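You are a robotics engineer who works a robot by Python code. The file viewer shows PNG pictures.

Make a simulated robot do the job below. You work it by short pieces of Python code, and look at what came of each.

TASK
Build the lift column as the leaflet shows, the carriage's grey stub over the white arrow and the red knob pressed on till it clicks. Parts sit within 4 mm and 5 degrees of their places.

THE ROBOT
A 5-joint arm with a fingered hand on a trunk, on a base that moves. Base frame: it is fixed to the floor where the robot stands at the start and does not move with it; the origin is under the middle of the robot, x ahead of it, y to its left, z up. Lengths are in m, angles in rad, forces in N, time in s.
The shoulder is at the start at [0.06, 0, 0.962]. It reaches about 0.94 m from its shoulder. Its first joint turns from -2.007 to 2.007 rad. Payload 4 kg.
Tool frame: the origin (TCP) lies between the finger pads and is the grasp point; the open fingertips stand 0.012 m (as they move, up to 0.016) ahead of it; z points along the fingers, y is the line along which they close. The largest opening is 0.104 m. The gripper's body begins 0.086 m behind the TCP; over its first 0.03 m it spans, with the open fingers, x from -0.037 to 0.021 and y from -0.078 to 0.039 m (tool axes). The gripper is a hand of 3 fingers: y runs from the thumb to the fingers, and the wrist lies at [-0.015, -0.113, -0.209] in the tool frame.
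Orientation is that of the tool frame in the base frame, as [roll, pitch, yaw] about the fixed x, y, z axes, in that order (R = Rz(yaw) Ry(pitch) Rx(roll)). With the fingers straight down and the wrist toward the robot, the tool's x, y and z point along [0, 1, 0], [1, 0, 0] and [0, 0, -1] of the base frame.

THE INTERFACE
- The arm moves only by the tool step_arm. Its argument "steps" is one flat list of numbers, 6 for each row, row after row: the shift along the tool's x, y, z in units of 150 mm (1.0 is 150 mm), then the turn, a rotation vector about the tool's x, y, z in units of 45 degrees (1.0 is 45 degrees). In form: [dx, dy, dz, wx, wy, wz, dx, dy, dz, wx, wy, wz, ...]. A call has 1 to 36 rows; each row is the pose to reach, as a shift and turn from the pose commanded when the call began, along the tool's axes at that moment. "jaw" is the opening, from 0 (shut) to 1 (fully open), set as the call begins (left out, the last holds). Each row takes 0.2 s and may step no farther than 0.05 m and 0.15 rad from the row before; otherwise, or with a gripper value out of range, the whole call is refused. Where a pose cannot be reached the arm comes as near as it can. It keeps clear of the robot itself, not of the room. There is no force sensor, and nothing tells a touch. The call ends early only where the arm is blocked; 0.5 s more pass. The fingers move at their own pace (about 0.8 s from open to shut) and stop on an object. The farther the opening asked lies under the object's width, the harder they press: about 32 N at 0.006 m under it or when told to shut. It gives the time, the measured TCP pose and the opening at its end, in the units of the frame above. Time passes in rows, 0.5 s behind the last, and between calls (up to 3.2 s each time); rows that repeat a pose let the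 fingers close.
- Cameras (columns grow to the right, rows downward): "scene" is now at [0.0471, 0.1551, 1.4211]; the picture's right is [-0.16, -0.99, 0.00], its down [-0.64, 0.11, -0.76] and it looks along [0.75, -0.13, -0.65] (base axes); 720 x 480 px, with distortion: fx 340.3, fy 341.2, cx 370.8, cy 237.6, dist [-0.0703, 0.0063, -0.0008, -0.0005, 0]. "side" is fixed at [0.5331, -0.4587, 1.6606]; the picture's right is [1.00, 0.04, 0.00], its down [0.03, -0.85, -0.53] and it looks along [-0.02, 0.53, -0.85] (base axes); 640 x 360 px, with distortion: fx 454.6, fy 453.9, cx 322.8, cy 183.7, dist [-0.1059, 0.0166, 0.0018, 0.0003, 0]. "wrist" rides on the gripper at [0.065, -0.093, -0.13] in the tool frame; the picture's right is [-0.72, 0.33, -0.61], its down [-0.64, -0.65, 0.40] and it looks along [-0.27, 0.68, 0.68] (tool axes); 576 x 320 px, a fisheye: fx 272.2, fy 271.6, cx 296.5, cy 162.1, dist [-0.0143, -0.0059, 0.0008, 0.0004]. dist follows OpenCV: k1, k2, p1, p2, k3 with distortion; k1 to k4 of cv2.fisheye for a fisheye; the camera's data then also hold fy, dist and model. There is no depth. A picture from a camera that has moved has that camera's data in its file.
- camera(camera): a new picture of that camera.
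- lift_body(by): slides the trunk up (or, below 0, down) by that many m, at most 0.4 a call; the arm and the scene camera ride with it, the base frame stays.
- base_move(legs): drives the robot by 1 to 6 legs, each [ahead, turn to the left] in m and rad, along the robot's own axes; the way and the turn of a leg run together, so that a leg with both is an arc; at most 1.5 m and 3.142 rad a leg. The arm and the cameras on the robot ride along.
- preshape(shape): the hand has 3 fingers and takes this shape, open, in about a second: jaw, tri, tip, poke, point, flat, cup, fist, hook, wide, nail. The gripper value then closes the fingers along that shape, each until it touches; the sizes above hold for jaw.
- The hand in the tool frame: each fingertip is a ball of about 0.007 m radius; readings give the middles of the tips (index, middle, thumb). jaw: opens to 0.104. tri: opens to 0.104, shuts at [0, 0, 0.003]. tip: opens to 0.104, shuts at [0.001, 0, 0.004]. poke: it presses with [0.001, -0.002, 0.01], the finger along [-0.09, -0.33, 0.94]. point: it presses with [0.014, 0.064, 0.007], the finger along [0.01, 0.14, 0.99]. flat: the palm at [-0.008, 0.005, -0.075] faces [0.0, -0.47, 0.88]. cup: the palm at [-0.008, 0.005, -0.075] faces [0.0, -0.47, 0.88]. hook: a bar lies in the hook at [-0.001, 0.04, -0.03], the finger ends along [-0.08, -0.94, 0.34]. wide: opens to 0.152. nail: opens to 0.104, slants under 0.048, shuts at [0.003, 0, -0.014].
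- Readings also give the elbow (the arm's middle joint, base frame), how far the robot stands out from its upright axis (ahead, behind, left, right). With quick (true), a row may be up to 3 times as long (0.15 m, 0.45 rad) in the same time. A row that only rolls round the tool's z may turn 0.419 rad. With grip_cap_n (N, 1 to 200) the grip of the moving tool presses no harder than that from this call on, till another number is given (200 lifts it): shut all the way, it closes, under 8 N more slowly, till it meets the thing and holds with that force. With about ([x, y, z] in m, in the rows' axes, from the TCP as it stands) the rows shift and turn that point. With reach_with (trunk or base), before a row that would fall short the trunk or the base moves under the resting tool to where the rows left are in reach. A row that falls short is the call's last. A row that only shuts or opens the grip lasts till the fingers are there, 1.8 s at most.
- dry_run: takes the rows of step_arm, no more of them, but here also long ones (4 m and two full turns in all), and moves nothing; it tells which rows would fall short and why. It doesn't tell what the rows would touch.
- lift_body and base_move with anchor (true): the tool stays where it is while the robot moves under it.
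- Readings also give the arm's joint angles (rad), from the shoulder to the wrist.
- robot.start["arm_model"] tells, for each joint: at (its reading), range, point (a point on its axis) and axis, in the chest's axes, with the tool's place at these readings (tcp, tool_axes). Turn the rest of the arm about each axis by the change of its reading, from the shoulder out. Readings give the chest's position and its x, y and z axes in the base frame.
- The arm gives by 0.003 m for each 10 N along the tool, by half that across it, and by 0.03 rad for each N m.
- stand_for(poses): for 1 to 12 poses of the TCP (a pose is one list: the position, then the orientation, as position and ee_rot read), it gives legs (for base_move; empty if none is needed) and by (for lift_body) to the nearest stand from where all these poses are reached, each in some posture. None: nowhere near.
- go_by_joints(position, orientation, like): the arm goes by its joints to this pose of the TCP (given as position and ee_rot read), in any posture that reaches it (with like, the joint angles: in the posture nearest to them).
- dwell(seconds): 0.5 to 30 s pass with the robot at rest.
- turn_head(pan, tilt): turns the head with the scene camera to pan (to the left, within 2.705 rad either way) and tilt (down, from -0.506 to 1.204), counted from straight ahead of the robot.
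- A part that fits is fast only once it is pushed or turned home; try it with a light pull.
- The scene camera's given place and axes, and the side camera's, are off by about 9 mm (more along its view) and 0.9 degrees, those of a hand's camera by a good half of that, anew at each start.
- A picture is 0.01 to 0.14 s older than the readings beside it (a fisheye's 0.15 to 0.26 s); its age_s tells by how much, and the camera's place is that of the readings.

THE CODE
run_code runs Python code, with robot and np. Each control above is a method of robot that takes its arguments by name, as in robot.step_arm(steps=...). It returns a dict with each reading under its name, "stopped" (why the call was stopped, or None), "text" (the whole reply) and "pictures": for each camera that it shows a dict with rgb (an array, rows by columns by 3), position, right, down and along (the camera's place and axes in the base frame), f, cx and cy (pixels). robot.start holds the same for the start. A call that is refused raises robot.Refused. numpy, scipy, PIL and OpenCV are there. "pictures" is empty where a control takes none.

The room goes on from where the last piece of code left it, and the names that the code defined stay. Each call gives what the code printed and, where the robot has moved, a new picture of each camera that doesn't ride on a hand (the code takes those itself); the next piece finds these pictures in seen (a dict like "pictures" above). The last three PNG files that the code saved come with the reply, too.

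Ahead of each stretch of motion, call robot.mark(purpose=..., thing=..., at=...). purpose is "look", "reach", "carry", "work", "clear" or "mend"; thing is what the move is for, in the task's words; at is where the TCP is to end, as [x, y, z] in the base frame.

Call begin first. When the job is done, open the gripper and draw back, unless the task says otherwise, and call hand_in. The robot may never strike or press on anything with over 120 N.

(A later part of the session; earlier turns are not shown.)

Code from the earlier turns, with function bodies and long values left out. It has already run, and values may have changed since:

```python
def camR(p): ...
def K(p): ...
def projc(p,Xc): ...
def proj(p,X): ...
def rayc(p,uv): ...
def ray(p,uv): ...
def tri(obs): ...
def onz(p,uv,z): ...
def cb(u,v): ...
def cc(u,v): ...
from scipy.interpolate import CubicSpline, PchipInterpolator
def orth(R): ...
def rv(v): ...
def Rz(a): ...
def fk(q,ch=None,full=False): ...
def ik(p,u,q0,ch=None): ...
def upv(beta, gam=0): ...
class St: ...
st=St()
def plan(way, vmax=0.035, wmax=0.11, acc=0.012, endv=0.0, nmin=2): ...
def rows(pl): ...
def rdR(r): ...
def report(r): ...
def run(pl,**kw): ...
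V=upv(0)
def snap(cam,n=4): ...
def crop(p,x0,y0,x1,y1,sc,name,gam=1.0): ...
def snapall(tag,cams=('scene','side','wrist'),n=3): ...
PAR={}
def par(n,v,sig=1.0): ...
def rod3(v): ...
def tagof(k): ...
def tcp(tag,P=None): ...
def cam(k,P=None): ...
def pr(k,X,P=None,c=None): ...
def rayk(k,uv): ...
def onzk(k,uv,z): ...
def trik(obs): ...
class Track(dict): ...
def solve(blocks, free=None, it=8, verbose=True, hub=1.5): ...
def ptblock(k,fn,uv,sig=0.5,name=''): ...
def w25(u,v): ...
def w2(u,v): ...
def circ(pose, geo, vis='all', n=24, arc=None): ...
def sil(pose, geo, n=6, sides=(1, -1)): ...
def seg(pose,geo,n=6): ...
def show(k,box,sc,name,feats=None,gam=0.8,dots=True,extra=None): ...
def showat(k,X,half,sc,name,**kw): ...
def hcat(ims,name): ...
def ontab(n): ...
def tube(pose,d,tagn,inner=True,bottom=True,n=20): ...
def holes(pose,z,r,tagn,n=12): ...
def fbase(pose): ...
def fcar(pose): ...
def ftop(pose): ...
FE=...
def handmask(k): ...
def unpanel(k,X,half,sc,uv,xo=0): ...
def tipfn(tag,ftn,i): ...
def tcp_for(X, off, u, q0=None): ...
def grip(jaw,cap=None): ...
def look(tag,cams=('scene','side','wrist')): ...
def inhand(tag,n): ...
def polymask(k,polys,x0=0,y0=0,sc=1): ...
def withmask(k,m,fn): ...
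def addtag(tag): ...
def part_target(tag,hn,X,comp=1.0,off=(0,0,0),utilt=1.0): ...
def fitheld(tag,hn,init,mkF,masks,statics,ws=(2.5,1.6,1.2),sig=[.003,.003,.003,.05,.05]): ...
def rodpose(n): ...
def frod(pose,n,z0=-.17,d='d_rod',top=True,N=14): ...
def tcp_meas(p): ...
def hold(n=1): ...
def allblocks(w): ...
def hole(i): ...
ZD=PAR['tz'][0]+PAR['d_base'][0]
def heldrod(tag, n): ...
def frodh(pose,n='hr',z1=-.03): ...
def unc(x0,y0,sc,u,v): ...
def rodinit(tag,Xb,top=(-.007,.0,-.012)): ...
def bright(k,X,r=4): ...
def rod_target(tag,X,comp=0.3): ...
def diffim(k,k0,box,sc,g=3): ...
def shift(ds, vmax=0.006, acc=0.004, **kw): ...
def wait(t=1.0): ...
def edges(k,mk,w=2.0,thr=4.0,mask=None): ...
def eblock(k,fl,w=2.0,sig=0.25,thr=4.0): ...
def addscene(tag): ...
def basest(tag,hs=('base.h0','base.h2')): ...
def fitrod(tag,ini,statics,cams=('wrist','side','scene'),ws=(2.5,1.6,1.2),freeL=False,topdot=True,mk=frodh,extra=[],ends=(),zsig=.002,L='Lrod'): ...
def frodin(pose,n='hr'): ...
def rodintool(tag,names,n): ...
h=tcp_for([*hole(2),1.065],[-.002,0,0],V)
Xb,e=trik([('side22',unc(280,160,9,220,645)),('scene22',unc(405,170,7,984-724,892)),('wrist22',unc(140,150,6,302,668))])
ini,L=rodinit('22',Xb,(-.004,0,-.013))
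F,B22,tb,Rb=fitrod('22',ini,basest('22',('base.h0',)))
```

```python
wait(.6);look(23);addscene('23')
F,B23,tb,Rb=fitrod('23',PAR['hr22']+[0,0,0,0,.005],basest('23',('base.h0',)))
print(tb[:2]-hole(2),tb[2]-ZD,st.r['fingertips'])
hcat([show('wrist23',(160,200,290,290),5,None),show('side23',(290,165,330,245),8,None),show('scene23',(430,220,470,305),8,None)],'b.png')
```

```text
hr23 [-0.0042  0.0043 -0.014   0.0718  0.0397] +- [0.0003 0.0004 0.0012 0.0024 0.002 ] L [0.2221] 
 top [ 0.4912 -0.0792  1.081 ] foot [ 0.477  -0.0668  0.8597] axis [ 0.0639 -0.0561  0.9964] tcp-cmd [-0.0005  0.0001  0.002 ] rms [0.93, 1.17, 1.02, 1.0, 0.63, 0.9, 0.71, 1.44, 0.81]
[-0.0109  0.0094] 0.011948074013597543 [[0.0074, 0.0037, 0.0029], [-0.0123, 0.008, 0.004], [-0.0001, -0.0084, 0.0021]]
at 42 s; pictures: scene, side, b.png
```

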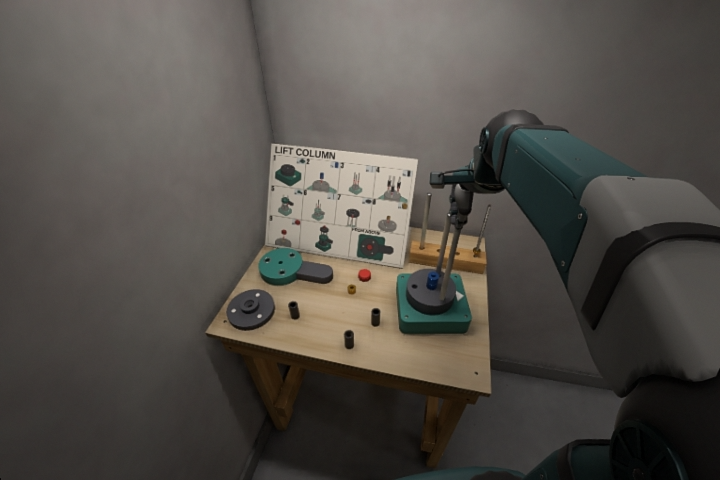

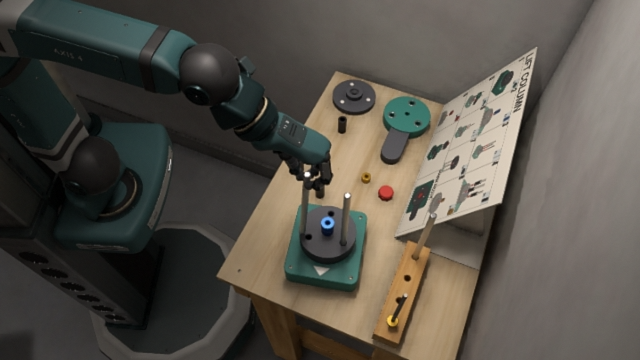

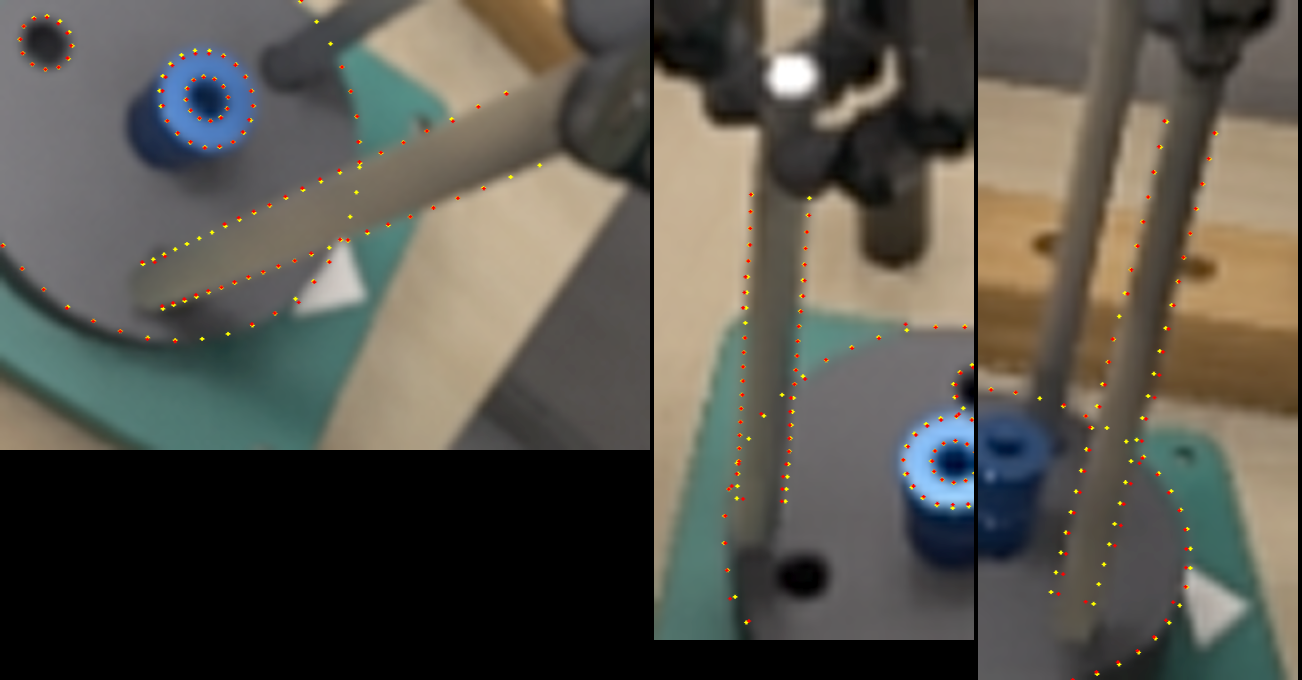

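```python
for tg_,dt in(('24',1.5),('25',.5)):
    wait(dt);look(tg_);addscene(tg_)
    F,Bq,tb,Rb=fitrod(tg_,(PAR['hr22']+PAR['hr23'])/2,basest(tg_,('base.h0',)))
    print(tb[:2]-hole(2),tb[2]-ZD,st.r['fingertips'],st.r['clock'])
hcat([show('wrist25',(160,200,290,290),5,None),show('side25',(290,165,330,245),8,None),show('scene25',(430,220,470,305),8,None)],'b.png')
hcat([diffim('side25','side24',(290,165,330,245),8,6),diffim('wrist25','wrist24',(160,180,330,300),5,6)],'a.png')
```

```text
hr24 [-0.0041  0.004  -0.0142  0.0642  0.0304] +- [0.0003 0.0004 0.0012 0.0024 0.0019] L [0.2221] 
 top [ 0.4912 -0.0789  1.0807] foot [ 0.4781 -0.0689  0.8592] axis [ 0.059  -0.0451  0.9972] tcp-cmd [-0.0002  0.0002  0.0016] rms [0.83, 0.97, 0.85, 1.07, 0.63, 0.99, 0.63, 0.86, 0.37]
[-0.0098  0.0074] 0.011470596029112934 [[0.0074, 0.0037, 0.0029], [-0.0123, 0.008, 0.004], [-0.0001, -0.0084, 0.0021]] 43.5
hr25 [-0.0041  0.004  -0.0143  0.0652  0.0269] +- [0.0003 0.0004 0.0011 0.0023 0.0018] L [0.2221] 
 top [ 0.4913 -0.0788  1.0806] foot [ 0.4778 -0.0696  0.8591] axis [ 0.0606 -0.0416  0.9973] tcp-cmd [-0.0001  0.0003  0.0013] rms [0.77, 1.02, 0.8, 1.09, 0.64, 0.88, 0.67, 0.75, 0.28]
[-0.01    0.0067] 0.011335362771567659 [[0.0074, 0.0037, 0.0029], [-0.0123, 0.008, 0.004], [-0.0001, -0.0084, 0.0021]] 44.0
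at 44 s; pictures: scene, side, b.png, a.png
```

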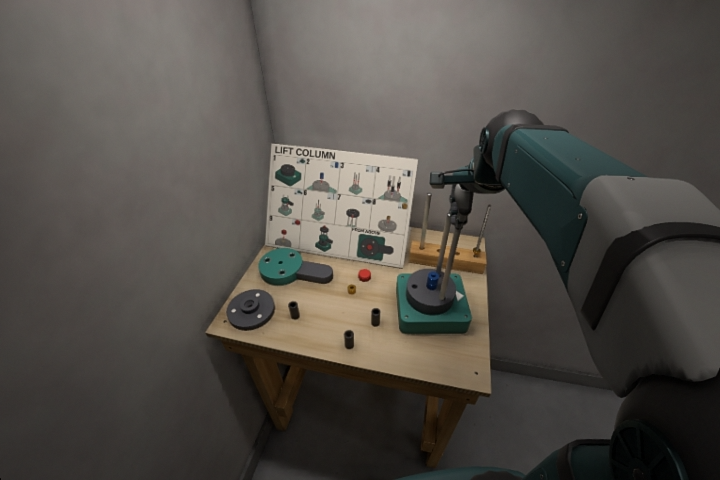

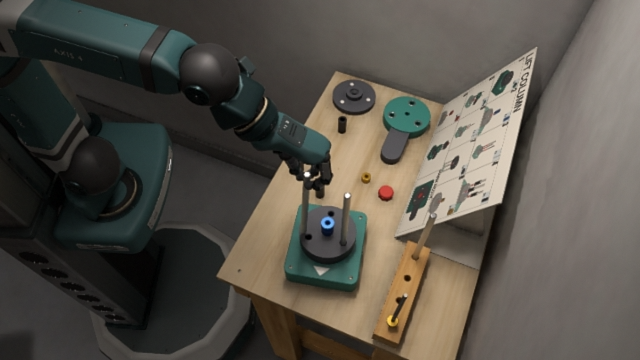

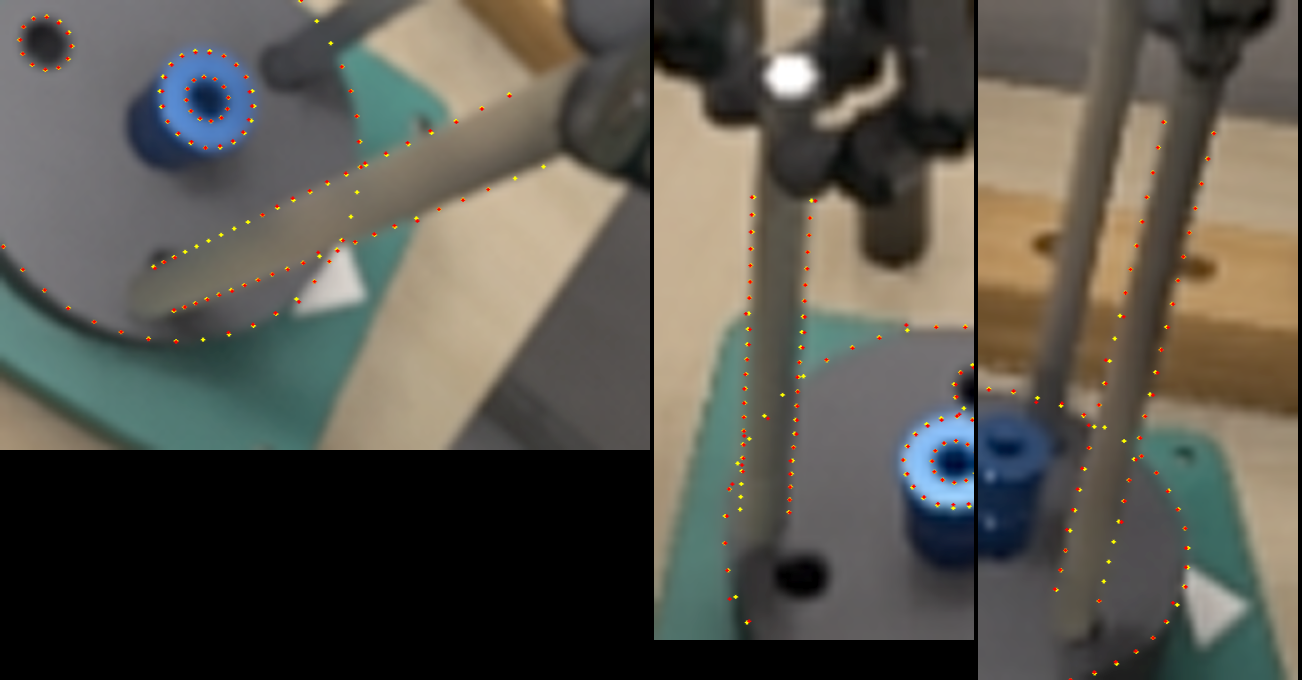

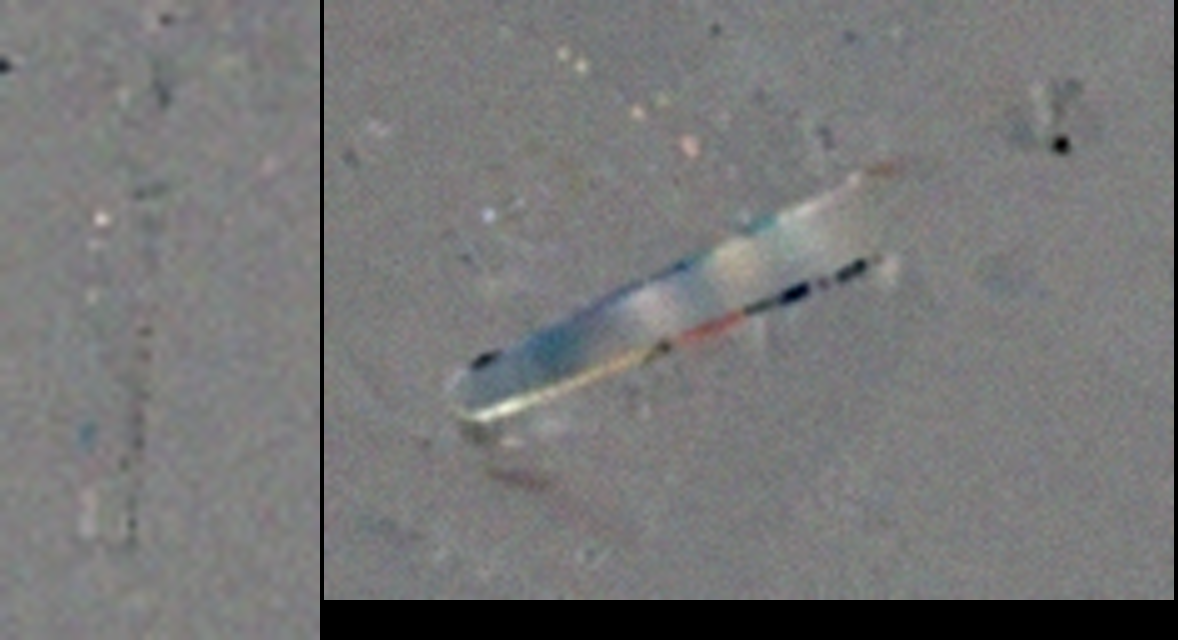

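```python
def glide(ds,n,u1=None,**kw):
    # smooth (cosine) move through offsets in n rows
    u=st.R.T@[0,0,1.];p=st.p.copy();P=np.vstack([[0,0,0],ds]);d=np.r_[0,np.cumsum(np.linalg.norm(np.diff(P,axis=0),axis=1))];f=PchipInterpolator(d,P)
    out=[];q=st.q
    for k in range(1,n+1):
        a=.5-.5*np.cos(np.pi*k/n);uu=u if u1 is None else u+(np.array(u1)-u)*a
        q,e=ik(p+f(a*d[-1]),uu,q);assert e<1e-4;out.append((q,)+fk(q))
    return run(out,**kw)
glide([(.0099,-.007,-.008)],6)
wait(.5);look(26);addscene('26')
F,Bq,tb,Rb=fitrod('26',PAR['hr25'],basest('26',('base.h0',)))
print(tb[:2]-hole(2),tb[2]-ZD)
hcat([showat('wrist26',tb,16,16,None,feats=F),showat('side26',tb,12,20,None,feats=F),showat('scene26',tb,12,20,None,feats=F)],'b.png')
```

```text
t 45.5 stopped None cmd [ 0.4982 -0.0813  1.057 ] read-cmd [-0.0003  0.0001  0.0003] fk-cmd [0.0003 0.0005 0.0005]
   rot read-cmd [-0.0002  0.0037  0.0016] fk-cmd [-0.0007  0.0024  0.003 ] w 0.0019 chest [0.0005, 0.0002, 0.9616] [-0.0013, 0.0, 0.003]
   tips [[0.0074, 0.0037, 0.0029], [-0.0123, 0.008, 0.004], [-0.0001, -0.0084, 0.0021]]
hr26 [-0.0043  0.0038 -0.0141  0.064   0.0276] +- [0.0003 0.0004 0.0012 0.0023 0.0018] L [0.2221] 
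 top [ 0.5012 -0.0863  1.0719] foot [ 0.4877 -0.0774  0.8504] axis [ 0.0611 -0.0403  0.9973] tcp-cmd [ 0.0001 -0.      0.0008] rms [0.82, 0.98, 0.81, 1.05, 0.63, 0.68, 1.01, 0.84, 0.19]
[-0.0002 -0.0011] 0.0026633590442669552
at 46 s; pictures: scene, side, b.png
```

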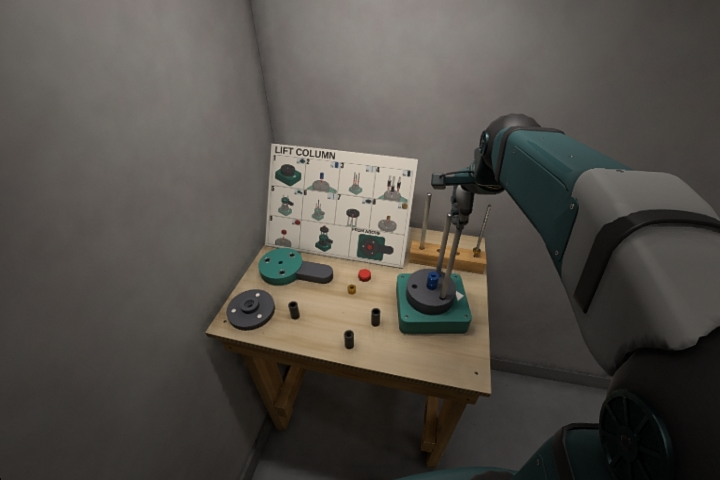

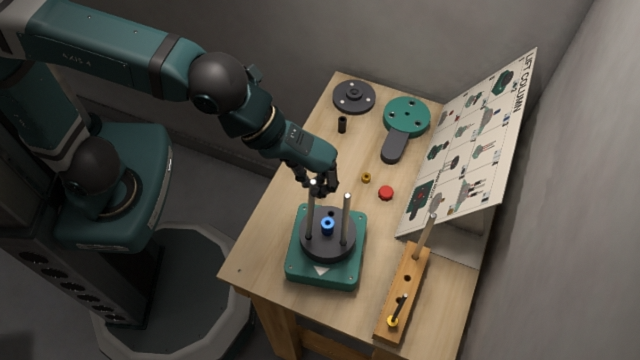

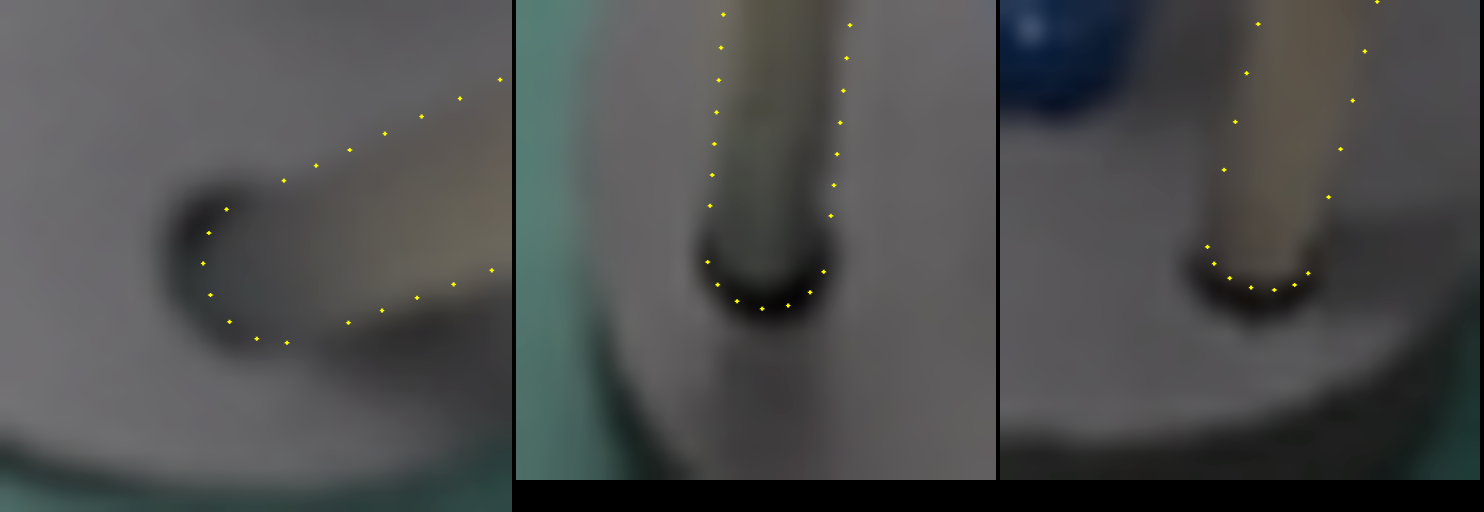

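```python
glide([(.0003,.0007,-.002),(.0003,.0009,-.010)],4)
look(27);addscene('27')
F,Bq,tb,Rb=fitrod('27',PAR['hr26'],basest('27',('base.h0',)))
off=tb[:2]-hole(2);print(off,tb[2]-ZD)
def seat_rod(tag,i):
    pa,ua=rod_target(tag,[*hole(i),ZD-.013],0);pb,_=rod_target(tag,[*hole(i),ZD-.0385],0)
    run(plan([(pa,ua),(pb,ua)],vmax=.008,acc=.004))
if np.linalg.norm(off)<.0015 and tb[2]-ZD<-.004 and st.r['position'][2]-st.p[2]<.002:
    seat_rod('27',2)
    look(28);addscene('28')
    F,Bq,tb,Rb=fitrod('28',PAR['hr27'],basest('28',('base.h0',)),mk=frodin)
    print(tb[:2]-hole(2),tb[2]-ZD)
    hcat([show('wrist28',(150,170,350,300),4,None,{}),showat('side28',tb+[0,0,.13],40,7,None)],'b.png')
```

```text
t 47.0 stopped None cmd [ 0.4985 -0.0804  1.047 ] read-cmd [0.0003 0.0006 0.0002] fk-cmd [ 0.0004  0.     -0.0009]
   rot read-cmd [ 0.0017  0.0033 -0.0005] fk-cmd [0.0009 0.0041 0.0003] w 0.0022 chest [0.0004, 0.0002, 0.9616] [-0.0013, 0.0, 0.003]
   tips [[0.0074, 0.0037, 0.0029], [-0.0105, 0.0094, 0.0057], [-0.0001, -0.0084, 0.0021]]
hr27 [-0.0043  0.0045 -0.0146  0.067   0.0285] +- [0.0003 0.0004 0.0012 0.0023 0.0018] L [0.2221] 
 top [ 0.5022 -0.0855  1.0629] foot [ 0.4879 -0.0759  0.8414] axis [ 0.0643 -0.0432  0.997 ] tcp-cmd [0.0002 0.0001 0.0013] rms [0.74, 0.85, 0.84, 1.06, 0.63, 0.85, 0.93, 0.86, 0.33]
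[0.0001 0.0003] -0.006334975901063689
t 48.7 stopped None cmd [ 0.4851 -0.0718  1.0164] read-cmd [ 0.0005 -0.0006  0.0016] fk-cmd [-0.0007  0.0001  0.0014]
   rot read-cmd [-0.0011 -0.0034  0.0002] fk-cmd [-0.0011 -0.0041  0.0002] w 0.0022 chest [-0.0, 0.0003, 0.9618] [-0.0013, 0.0, 0.003]
   tips [[0.0074, 0.0037, 0.0029], [-0.0105, 0.0094, 0.0057], [-0.0001, -0.0084, 0.0021]]
hr28 [-0.0037  0.0039 -0.0135  0.0648  0.0261] +- [0.0003 0.0004 0.0012 0.0033 0.0027] L [0.2221] 
 top [ 0.4866 -0.0759  1.0328] foot [ 0.4882 -0.0764  0.8107] axis [-0.0071  0.0021  1.    ] tcp-cmd [-0.0009 -0.0004  0.0027] rms [0.68, 0.82, 0.89, 0.98, 0.63, 0.67, 0.88, 0.87, 0.34]
[ 0.0003 -0.0002] -0.03702948870065137
at 49 s; pictures: scene, side, b.png
```

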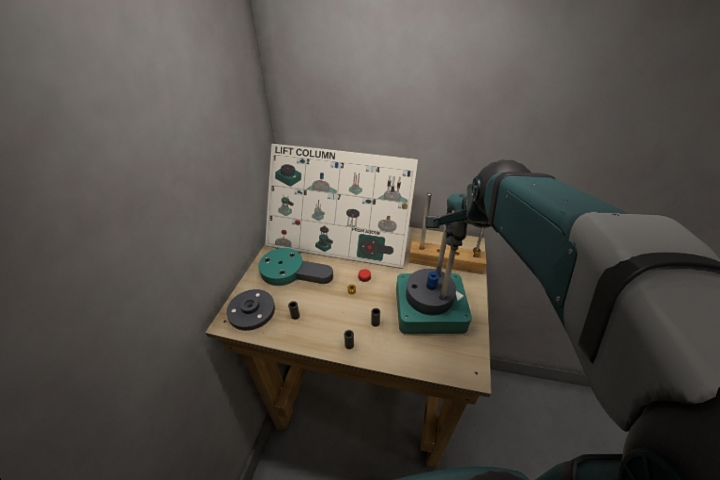

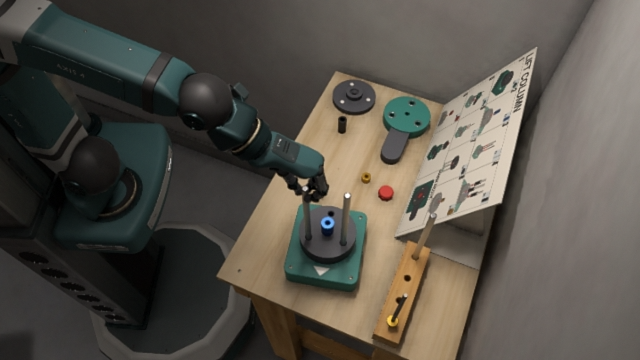

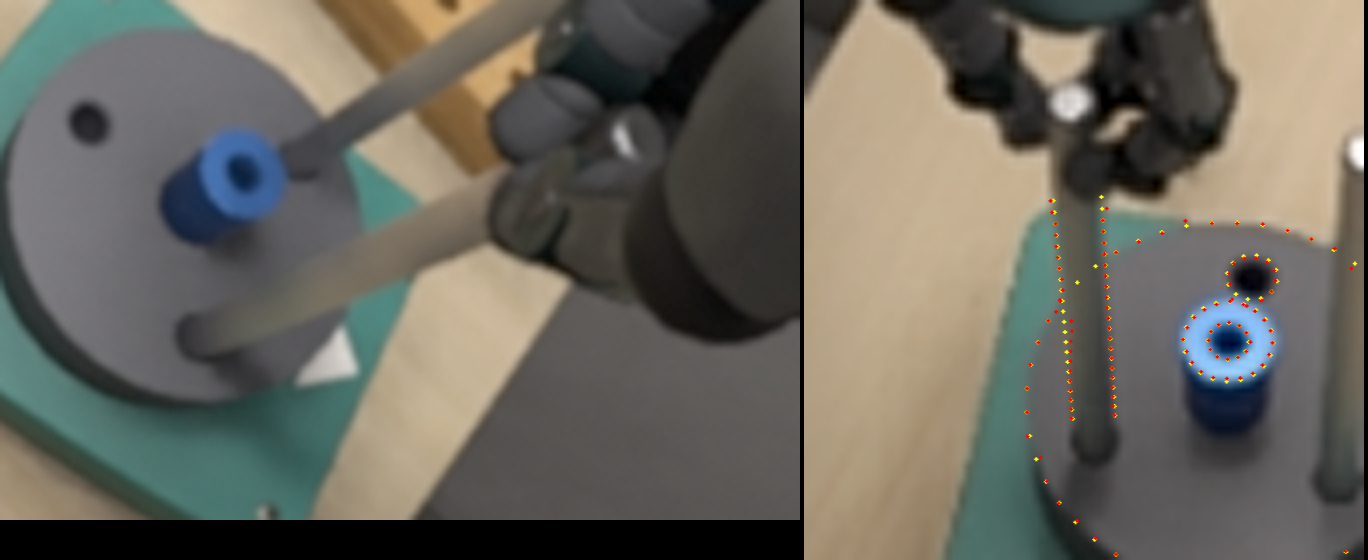

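```python
robot.mark(purpose='work',thing='right rod',at=list(st.p+[.001,0,-.002]))
shift([(.0011,-.0002,-.002)],vmax=.003,acc=.003)
g=tcp_for([*PAR['rod1'][:2],0.972],[-.0015,-.0005,0],V)
robot.mark(purpose='clear',thing='right rod',at=list(st.p+[0,0,.045]))
pl=hold(1)+plan([(st.p+[0,0,.045],V),([.58,-.08,1.07],V),([.66,-.087,1.055],V),(g+[0,0,.028],V),(g,V)])
robot.mark(purpose='reach',thing='left rod',at=list(g))
run(pl,jaw=0.34)
look(29);addscene('29')
rodintool('29',['rod1','scr','knob'],'rod1')
show('wrist29',(50,110,370,320),4,'a.png')
```

```text
t 49.4 stopped None cmd [ 0.4862 -0.072   1.0144] read-cmd [-0.0007  0.0001  0.0041] fk-cmd [-0.0001 -0.0001  0.0036]
   rot read-cmd [-0.0011 -0.0034  0.0002] fk-cmd [-0.0011 -0.0041  0.0002] w 0.0022 chest [0.0001, 0.0003, 0.9617] [-0.0013, 0.0, 0.003]
   tips [[0.0074, 0.0037, 0.0029], [-0.0118, 0.0081, 0.0034], [-0.0001, -0.0084, 0.0021]]
t 53.2 stopped None cmd [ 0.7082 -0.0897  0.972 ] read-cmd [ 0.001  -0.0016  0.0004] fk-cmd [ 0.0001 -0.0008 -0.0009]
   rot read-cmd [ 0.0009 -0.0007 -0.002 ] fk-cmd [ 0.0003  0.0022 -0.0012] w 0.0364 chest [0.0004, 0.0002, 0.9616] [-0.0013, 0.0, 0.003]
   tips [[0.0052, 0.0249, 0.0035], [-0.0112, 0.0251, 0.0038], [-0.0004, -0.0258, 0.0031]]
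rod in tool [-0.0002 -0.0015  0.003 ] tcp-cmd [ 0.0011 -0.0015 -0.0007] [ 0.0005 -0.0002 -0.0004  0.0012 -0.0023  0.0053]
at 53 s; pictures: scene, side, a.png
```

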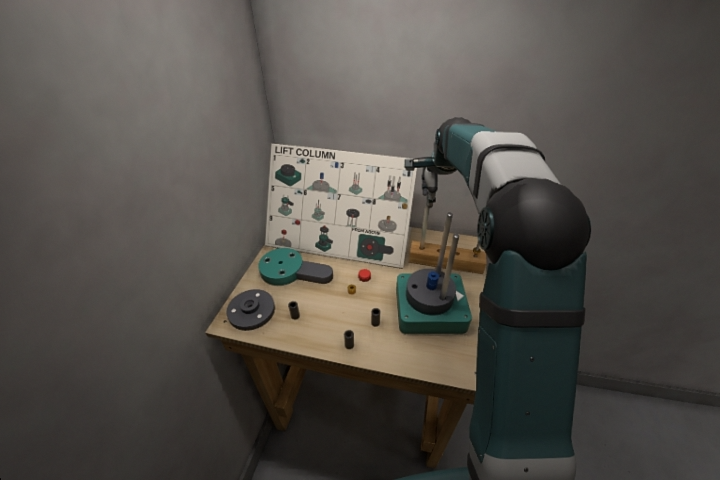

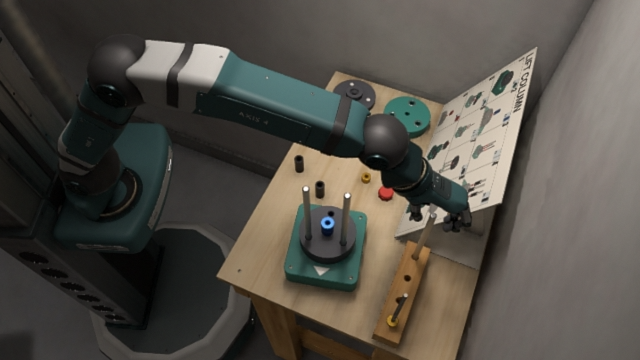

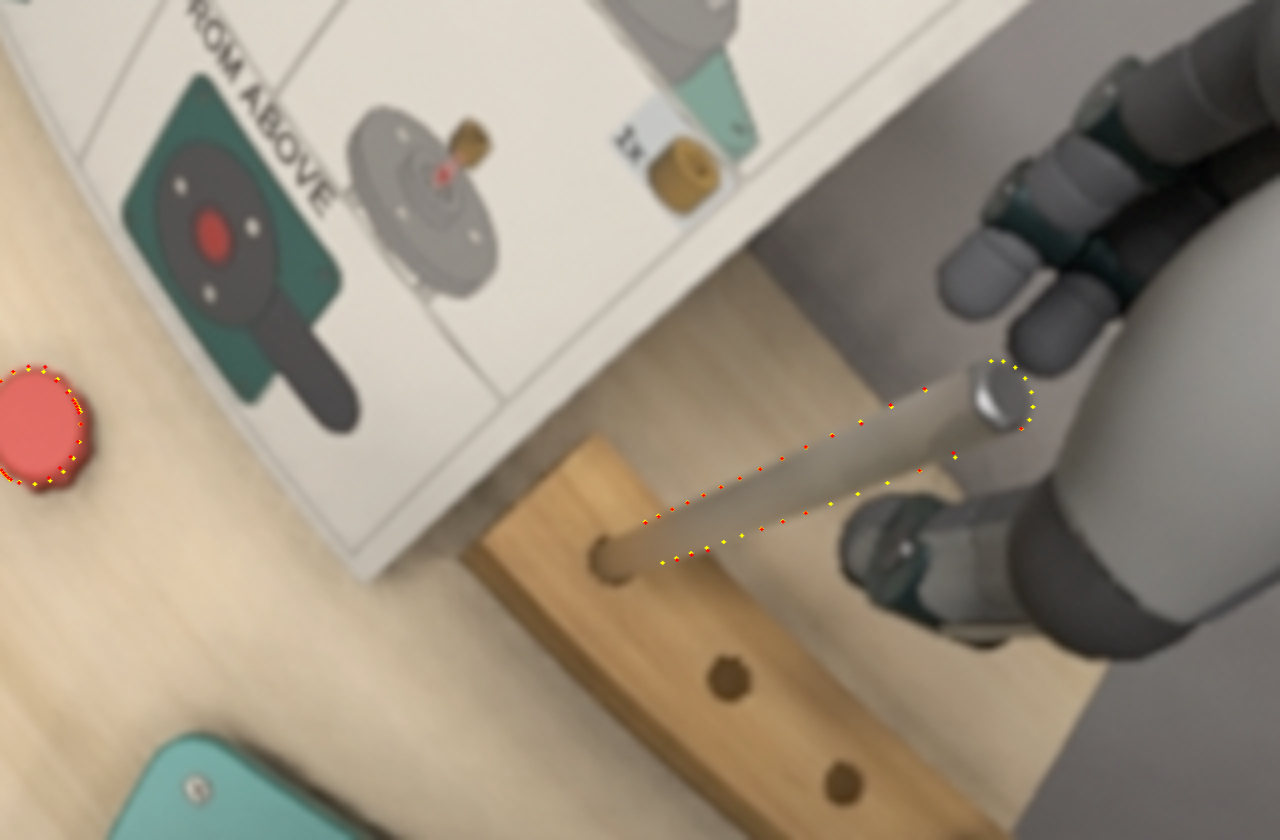

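```python
d=st.R@np.array([.0011,-.0008,0]);q,e=ik(st.p+d,V,st.q)
run([(q,)+fk(q)]*5,jaw=0,grip_cap_n=14)
look(30)
show('wrist30',(150,130,370,310),5,'a.png',FE['rod1'])
```

```text
t 54.7 stopped None cmd [ 0.7076 -0.0885  0.972 ] read-cmd [ 0.0016 -0.0011  0.    ] fk-cmd [ 0.0003 -0.0013 -0.0008]
   rot read-cmd [ 0.0009 -0.0007 -0.0037] fk-cmd [ 0.0012  0.     -0.0035] w 0.0082 chest [0.0003, 0.0002, 0.9616] [-0.0013, 0.0, 0.003]
   tips [[0.0054, 0.0046, 0.0037], [-0.011, 0.0064, 0.004], [0.0002, -0.018, 0.0025]]
at 55 s; pictures: scene, side, a.png
```

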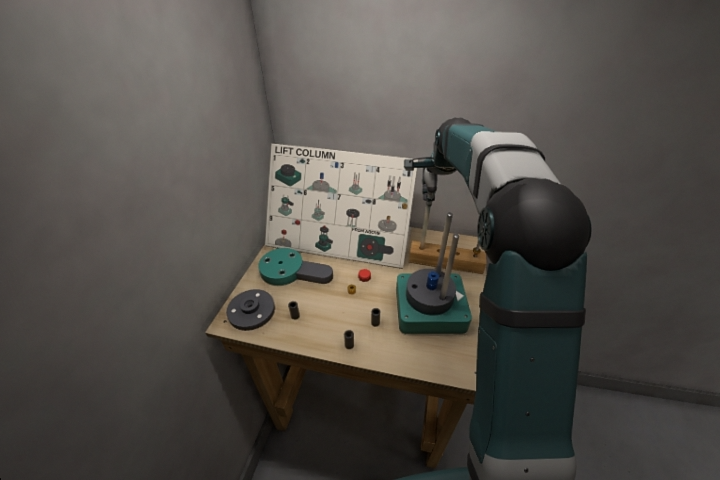

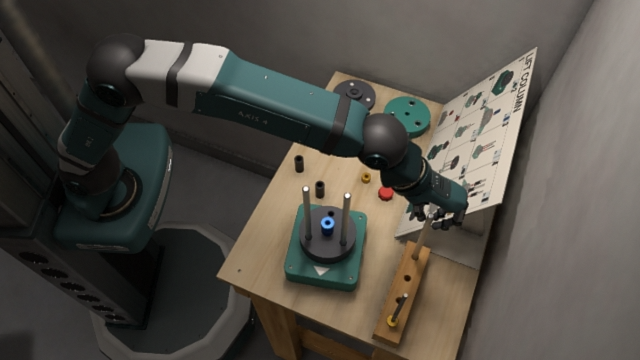

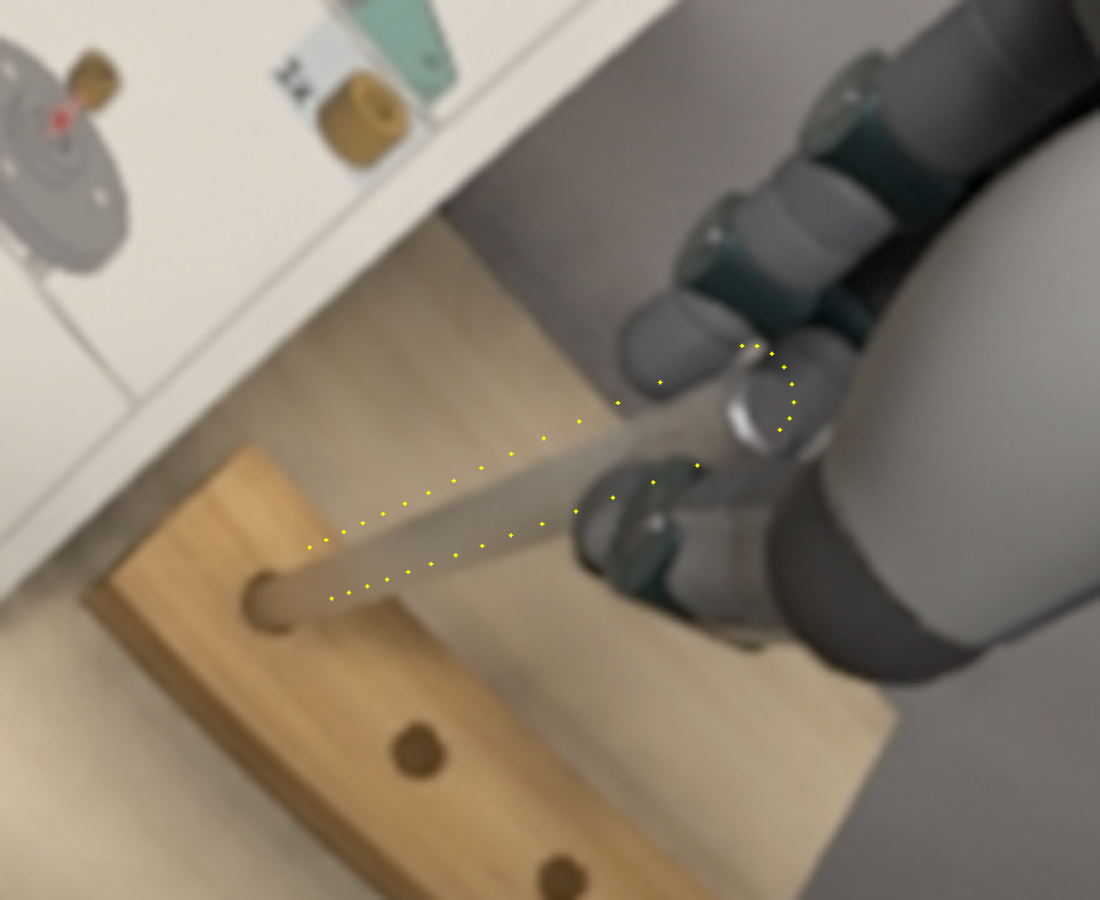

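```python
h=tcp_for([*hole(0),1.064],[.002,-.008,0],V)
robot.mark(purpose='carry',thing='left rod',at=[h[0],h[1],1.02])
run(plan([(st.p+[0,0,.045],V),([.685,-.083,1.062],V),([.615,-.05,1.078],V),(h,V)],vmax=.026,acc=.005))
wait(1.2);look(31);addscene('31')
par('hr31',[-.003,0,-.013,.04,.02]);F=frodh(inhand('31','hr31'))
show('wrist31',(140,150,340,310),6,'a.png',{**F,**FE['base']})
hcat([show('side31',(290,135,370,235),9,None,F),show('scene31',(390,170,470,320),7,None,F)],'b.png')
```

```text
t 58.4 stopped None cmd [ 0.5386 -0.0243  1.064 ] read-cmd [0.0003 0.0015 0.001 ] fk-cmd [-0.0002  0.0004  0.0009]
   rot read-cmd [ 0.0032  0.0023 -0.0034] fk-cmd [ 0.0032  0.002  -0.0036] w 0.0 chest [0.0003, 0.0002, 0.9616] [-0.0013, 0.0, 0.003]
   tips [[0.0042, -0.0048, 0.0012], [-0.0131, 0.0062, 0.0062], [0.0, -0.0101, 0.0017]]
at 60 s; pictures: scene, side, a.png, b.png
```

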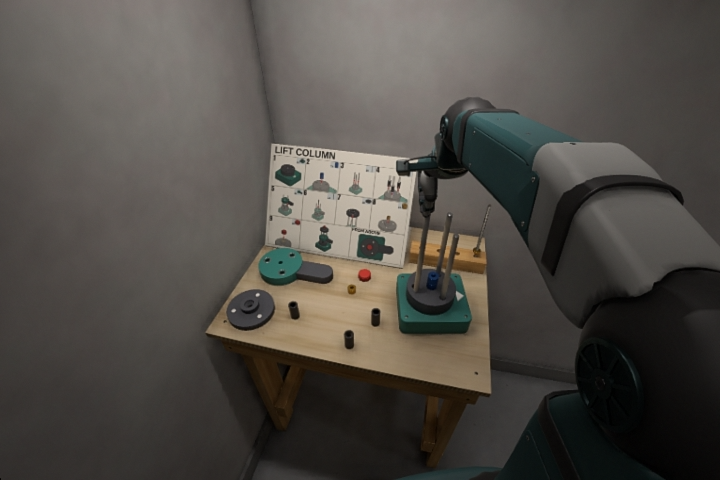

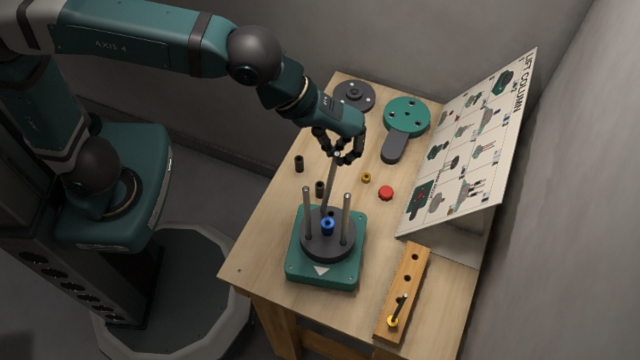

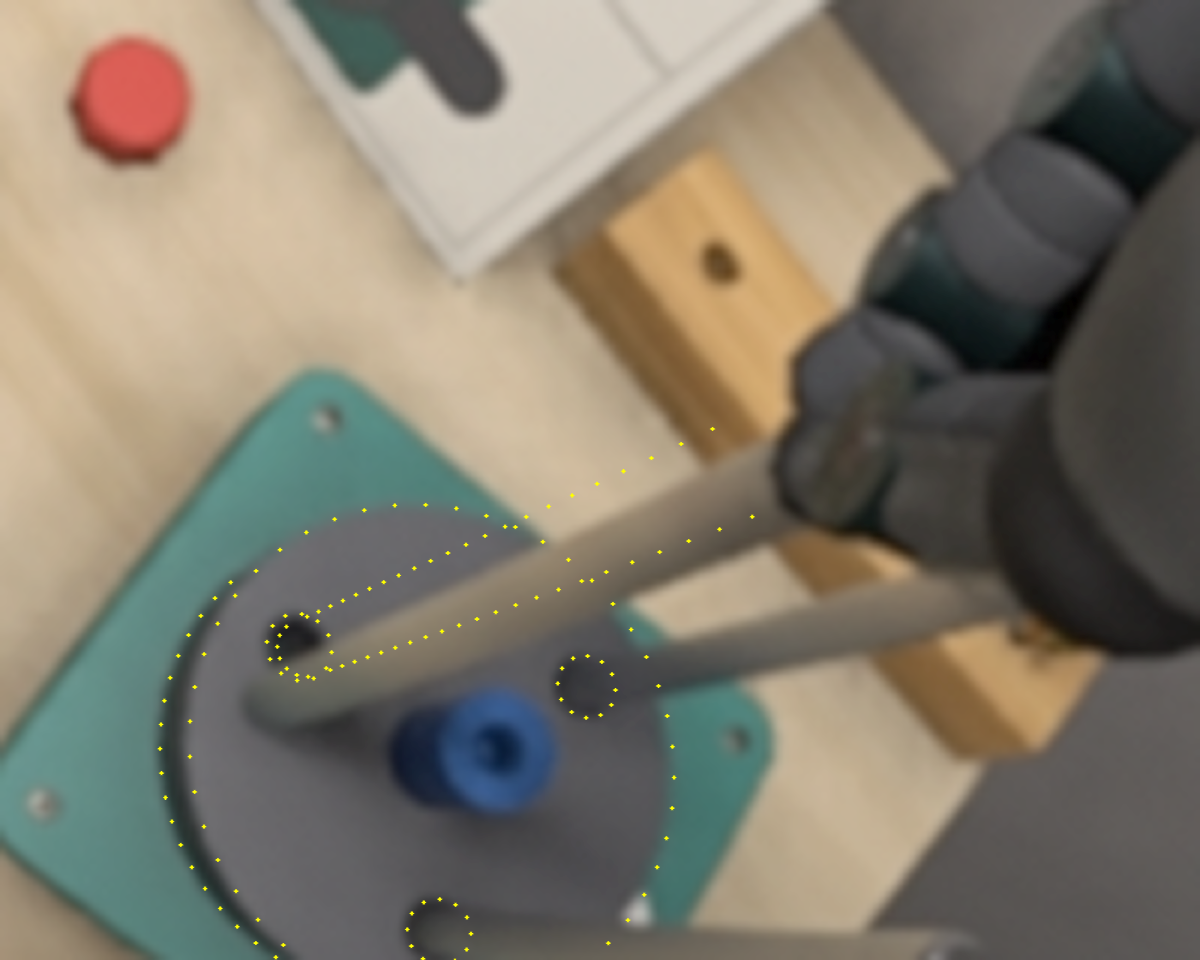

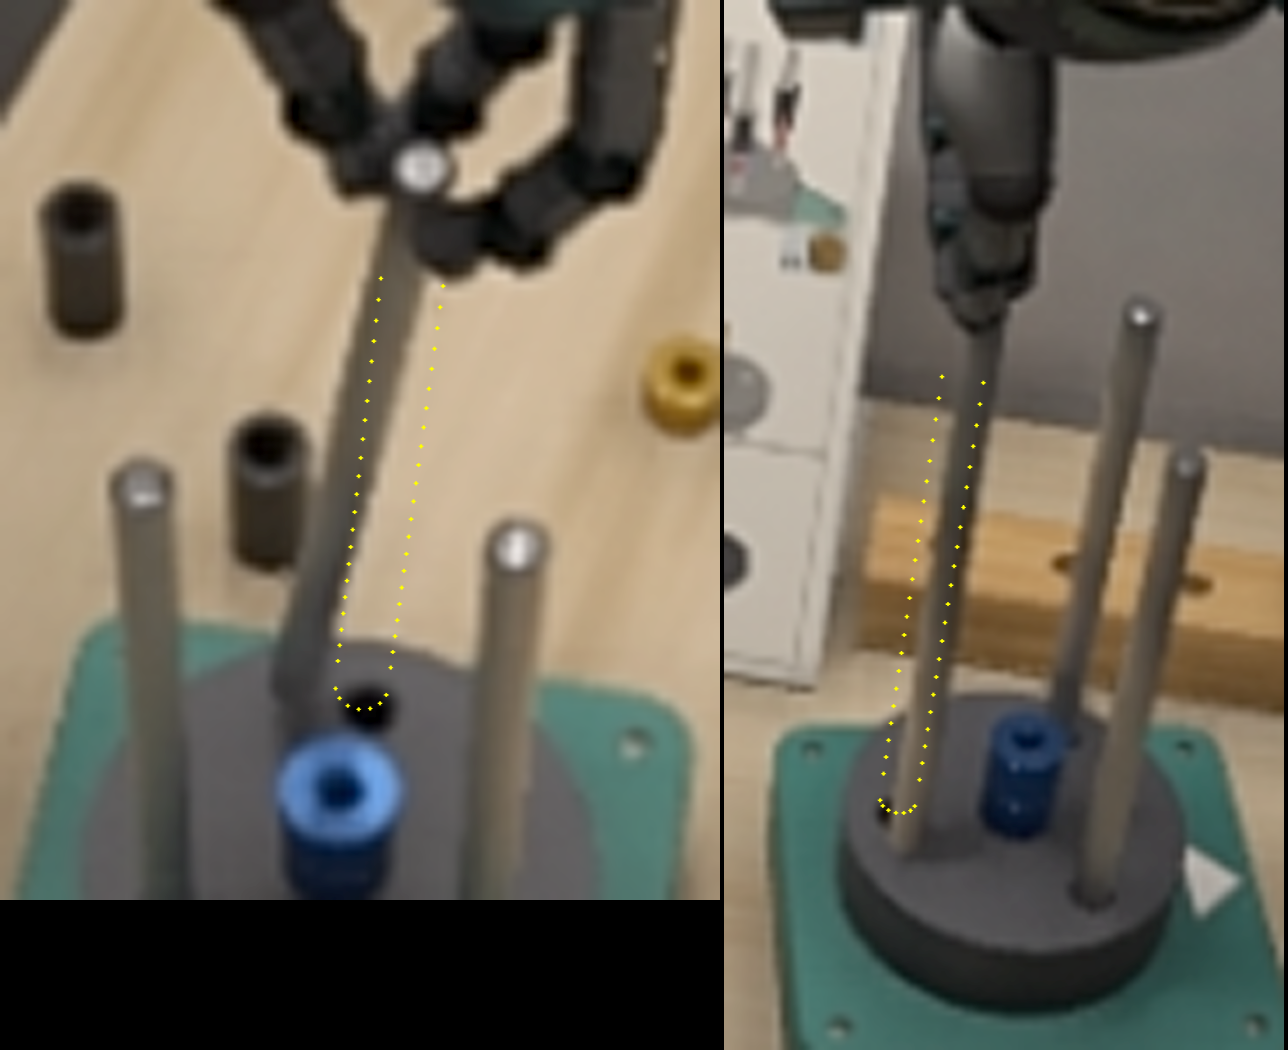

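```python
Xb,e=trik([('side31',unc(290,135,9,297,682)),('scene31',unc(390,170,7,905-724,843)),('wrist31',unc(140,150,6,273,703))]);print(Xb,e)
ini,L=rodinit('31',Xb,(-.008,0,-.013));print(ini,L)
F,Bq,tb,Rb=fitrod('31',ini,basest('31',()),ends=('side','scene','wrist'))
print(tb[:2]-hole(0),tb[2]-ZD,st.r['fingertips'])
hcat([show('wrist31',(160,200,290,290),5,None),show('side31',(310,145,350,225),8,None),show('scene31',(405,210,445,300),8,None)],'b.png')
```

```text
[ 0.5143 -0.02    0.8536] [array([0. , 0.4]), array([-0.1, -0.5]), array([-0.9,  0.4])]
[-0.008   0.     -0.013   0.1036  0.0404] 0.2254595907864708
hr31 [-0.0067 -0.     -0.0094  0.108   0.0383] +- [0.0003 0.0004 0.0007 0.0019 0.0015] L [0.2221] 
 top [ 0.5376 -0.0314  1.0747] foot [ 0.5137 -0.0199  0.8542] axis [ 0.1073 -0.0518  0.9929] tcp-cmd [-0.0004 -0.0003  0.0013] rms [0.71, 1.09, 0.9, 0.62, 0.68, 0.73, 0.73, 0.78, 1.77]
[-0.017   0.0018] 0.006414259463840555 [[0.0042, -0.0048, 0.0012], [-0.0139, 0.0051, 0.0061], [0.0, -0.0101, 0.0017]]
at 60 s; pictures: b.png
```

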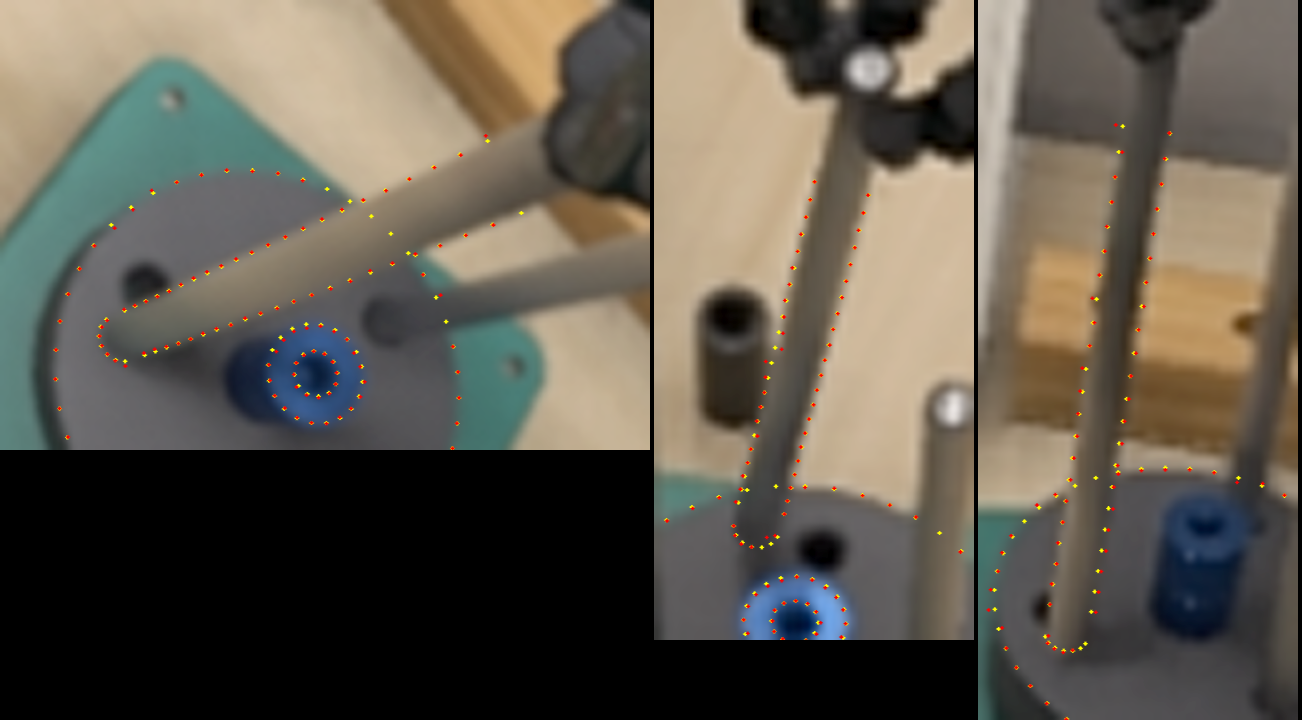

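```python
glide([(.017,-.0018,-.003)],7)
wait(.5);look(32);addscene('32')
F,Bq,tb,Rb=fitrod('32',PAR['hr31'],basest('32',()),ends=('side','scene'))
print(tb[:2]-hole(0),tb[2]-ZD,st.r['fingertips'])
hcat([showat('wrist32',tb,16,16,None,feats=F),showat('side32',tb,12,20,None,feats=F),showat('scene32',tb,12,20,None,feats=F)],'b.png')
```

```text
t 61.4 stopped None cmd [ 0.5556 -0.0261  1.061 ] read-cmd [-0.0001 -0.0004  0.0005] fk-cmd [-0.0003 -0.0003  0.0002]
   rot read-cmd [ 0.0014  0.0045 -0.0046] fk-cmd [ 0.0021  0.0041 -0.0032] w 0.0 chest [0.0004, 0.0002, 0.9616] [-0.0013, 0.0, 0.003]
   tips [[0.0042, -0.0048, 0.0012], [-0.0145, 0.004, 0.0052], [0.0009, -0.0113, 0.0015]]
hr32 [-0.006  -0.0009 -0.0034  0.0674  0.0113] +- [0.0003 0.0003 0.0008 0.002  0.0017] L [0.2221] 
 top [ 0.554  -0.033   1.0647] foot [ 0.5387 -0.0287  0.8432] axis [ 0.0691 -0.0197  0.9974] tcp-cmd [-0.0001 -0.001   0.0004] rms [0.79, 1.03, 1.15, 0.79, 0.68, 1.15, 0.56, 1.45, 1.58]
[ 0.0079 -0.007 ] -0.00455282658746603 [[0.0042, -0.0048, 0.0012], [-0.0145, 0.004, 0.0052], [0.0014, -0.0115, 0.0028]]
at 62 s; pictures: scene, side, b.png
```

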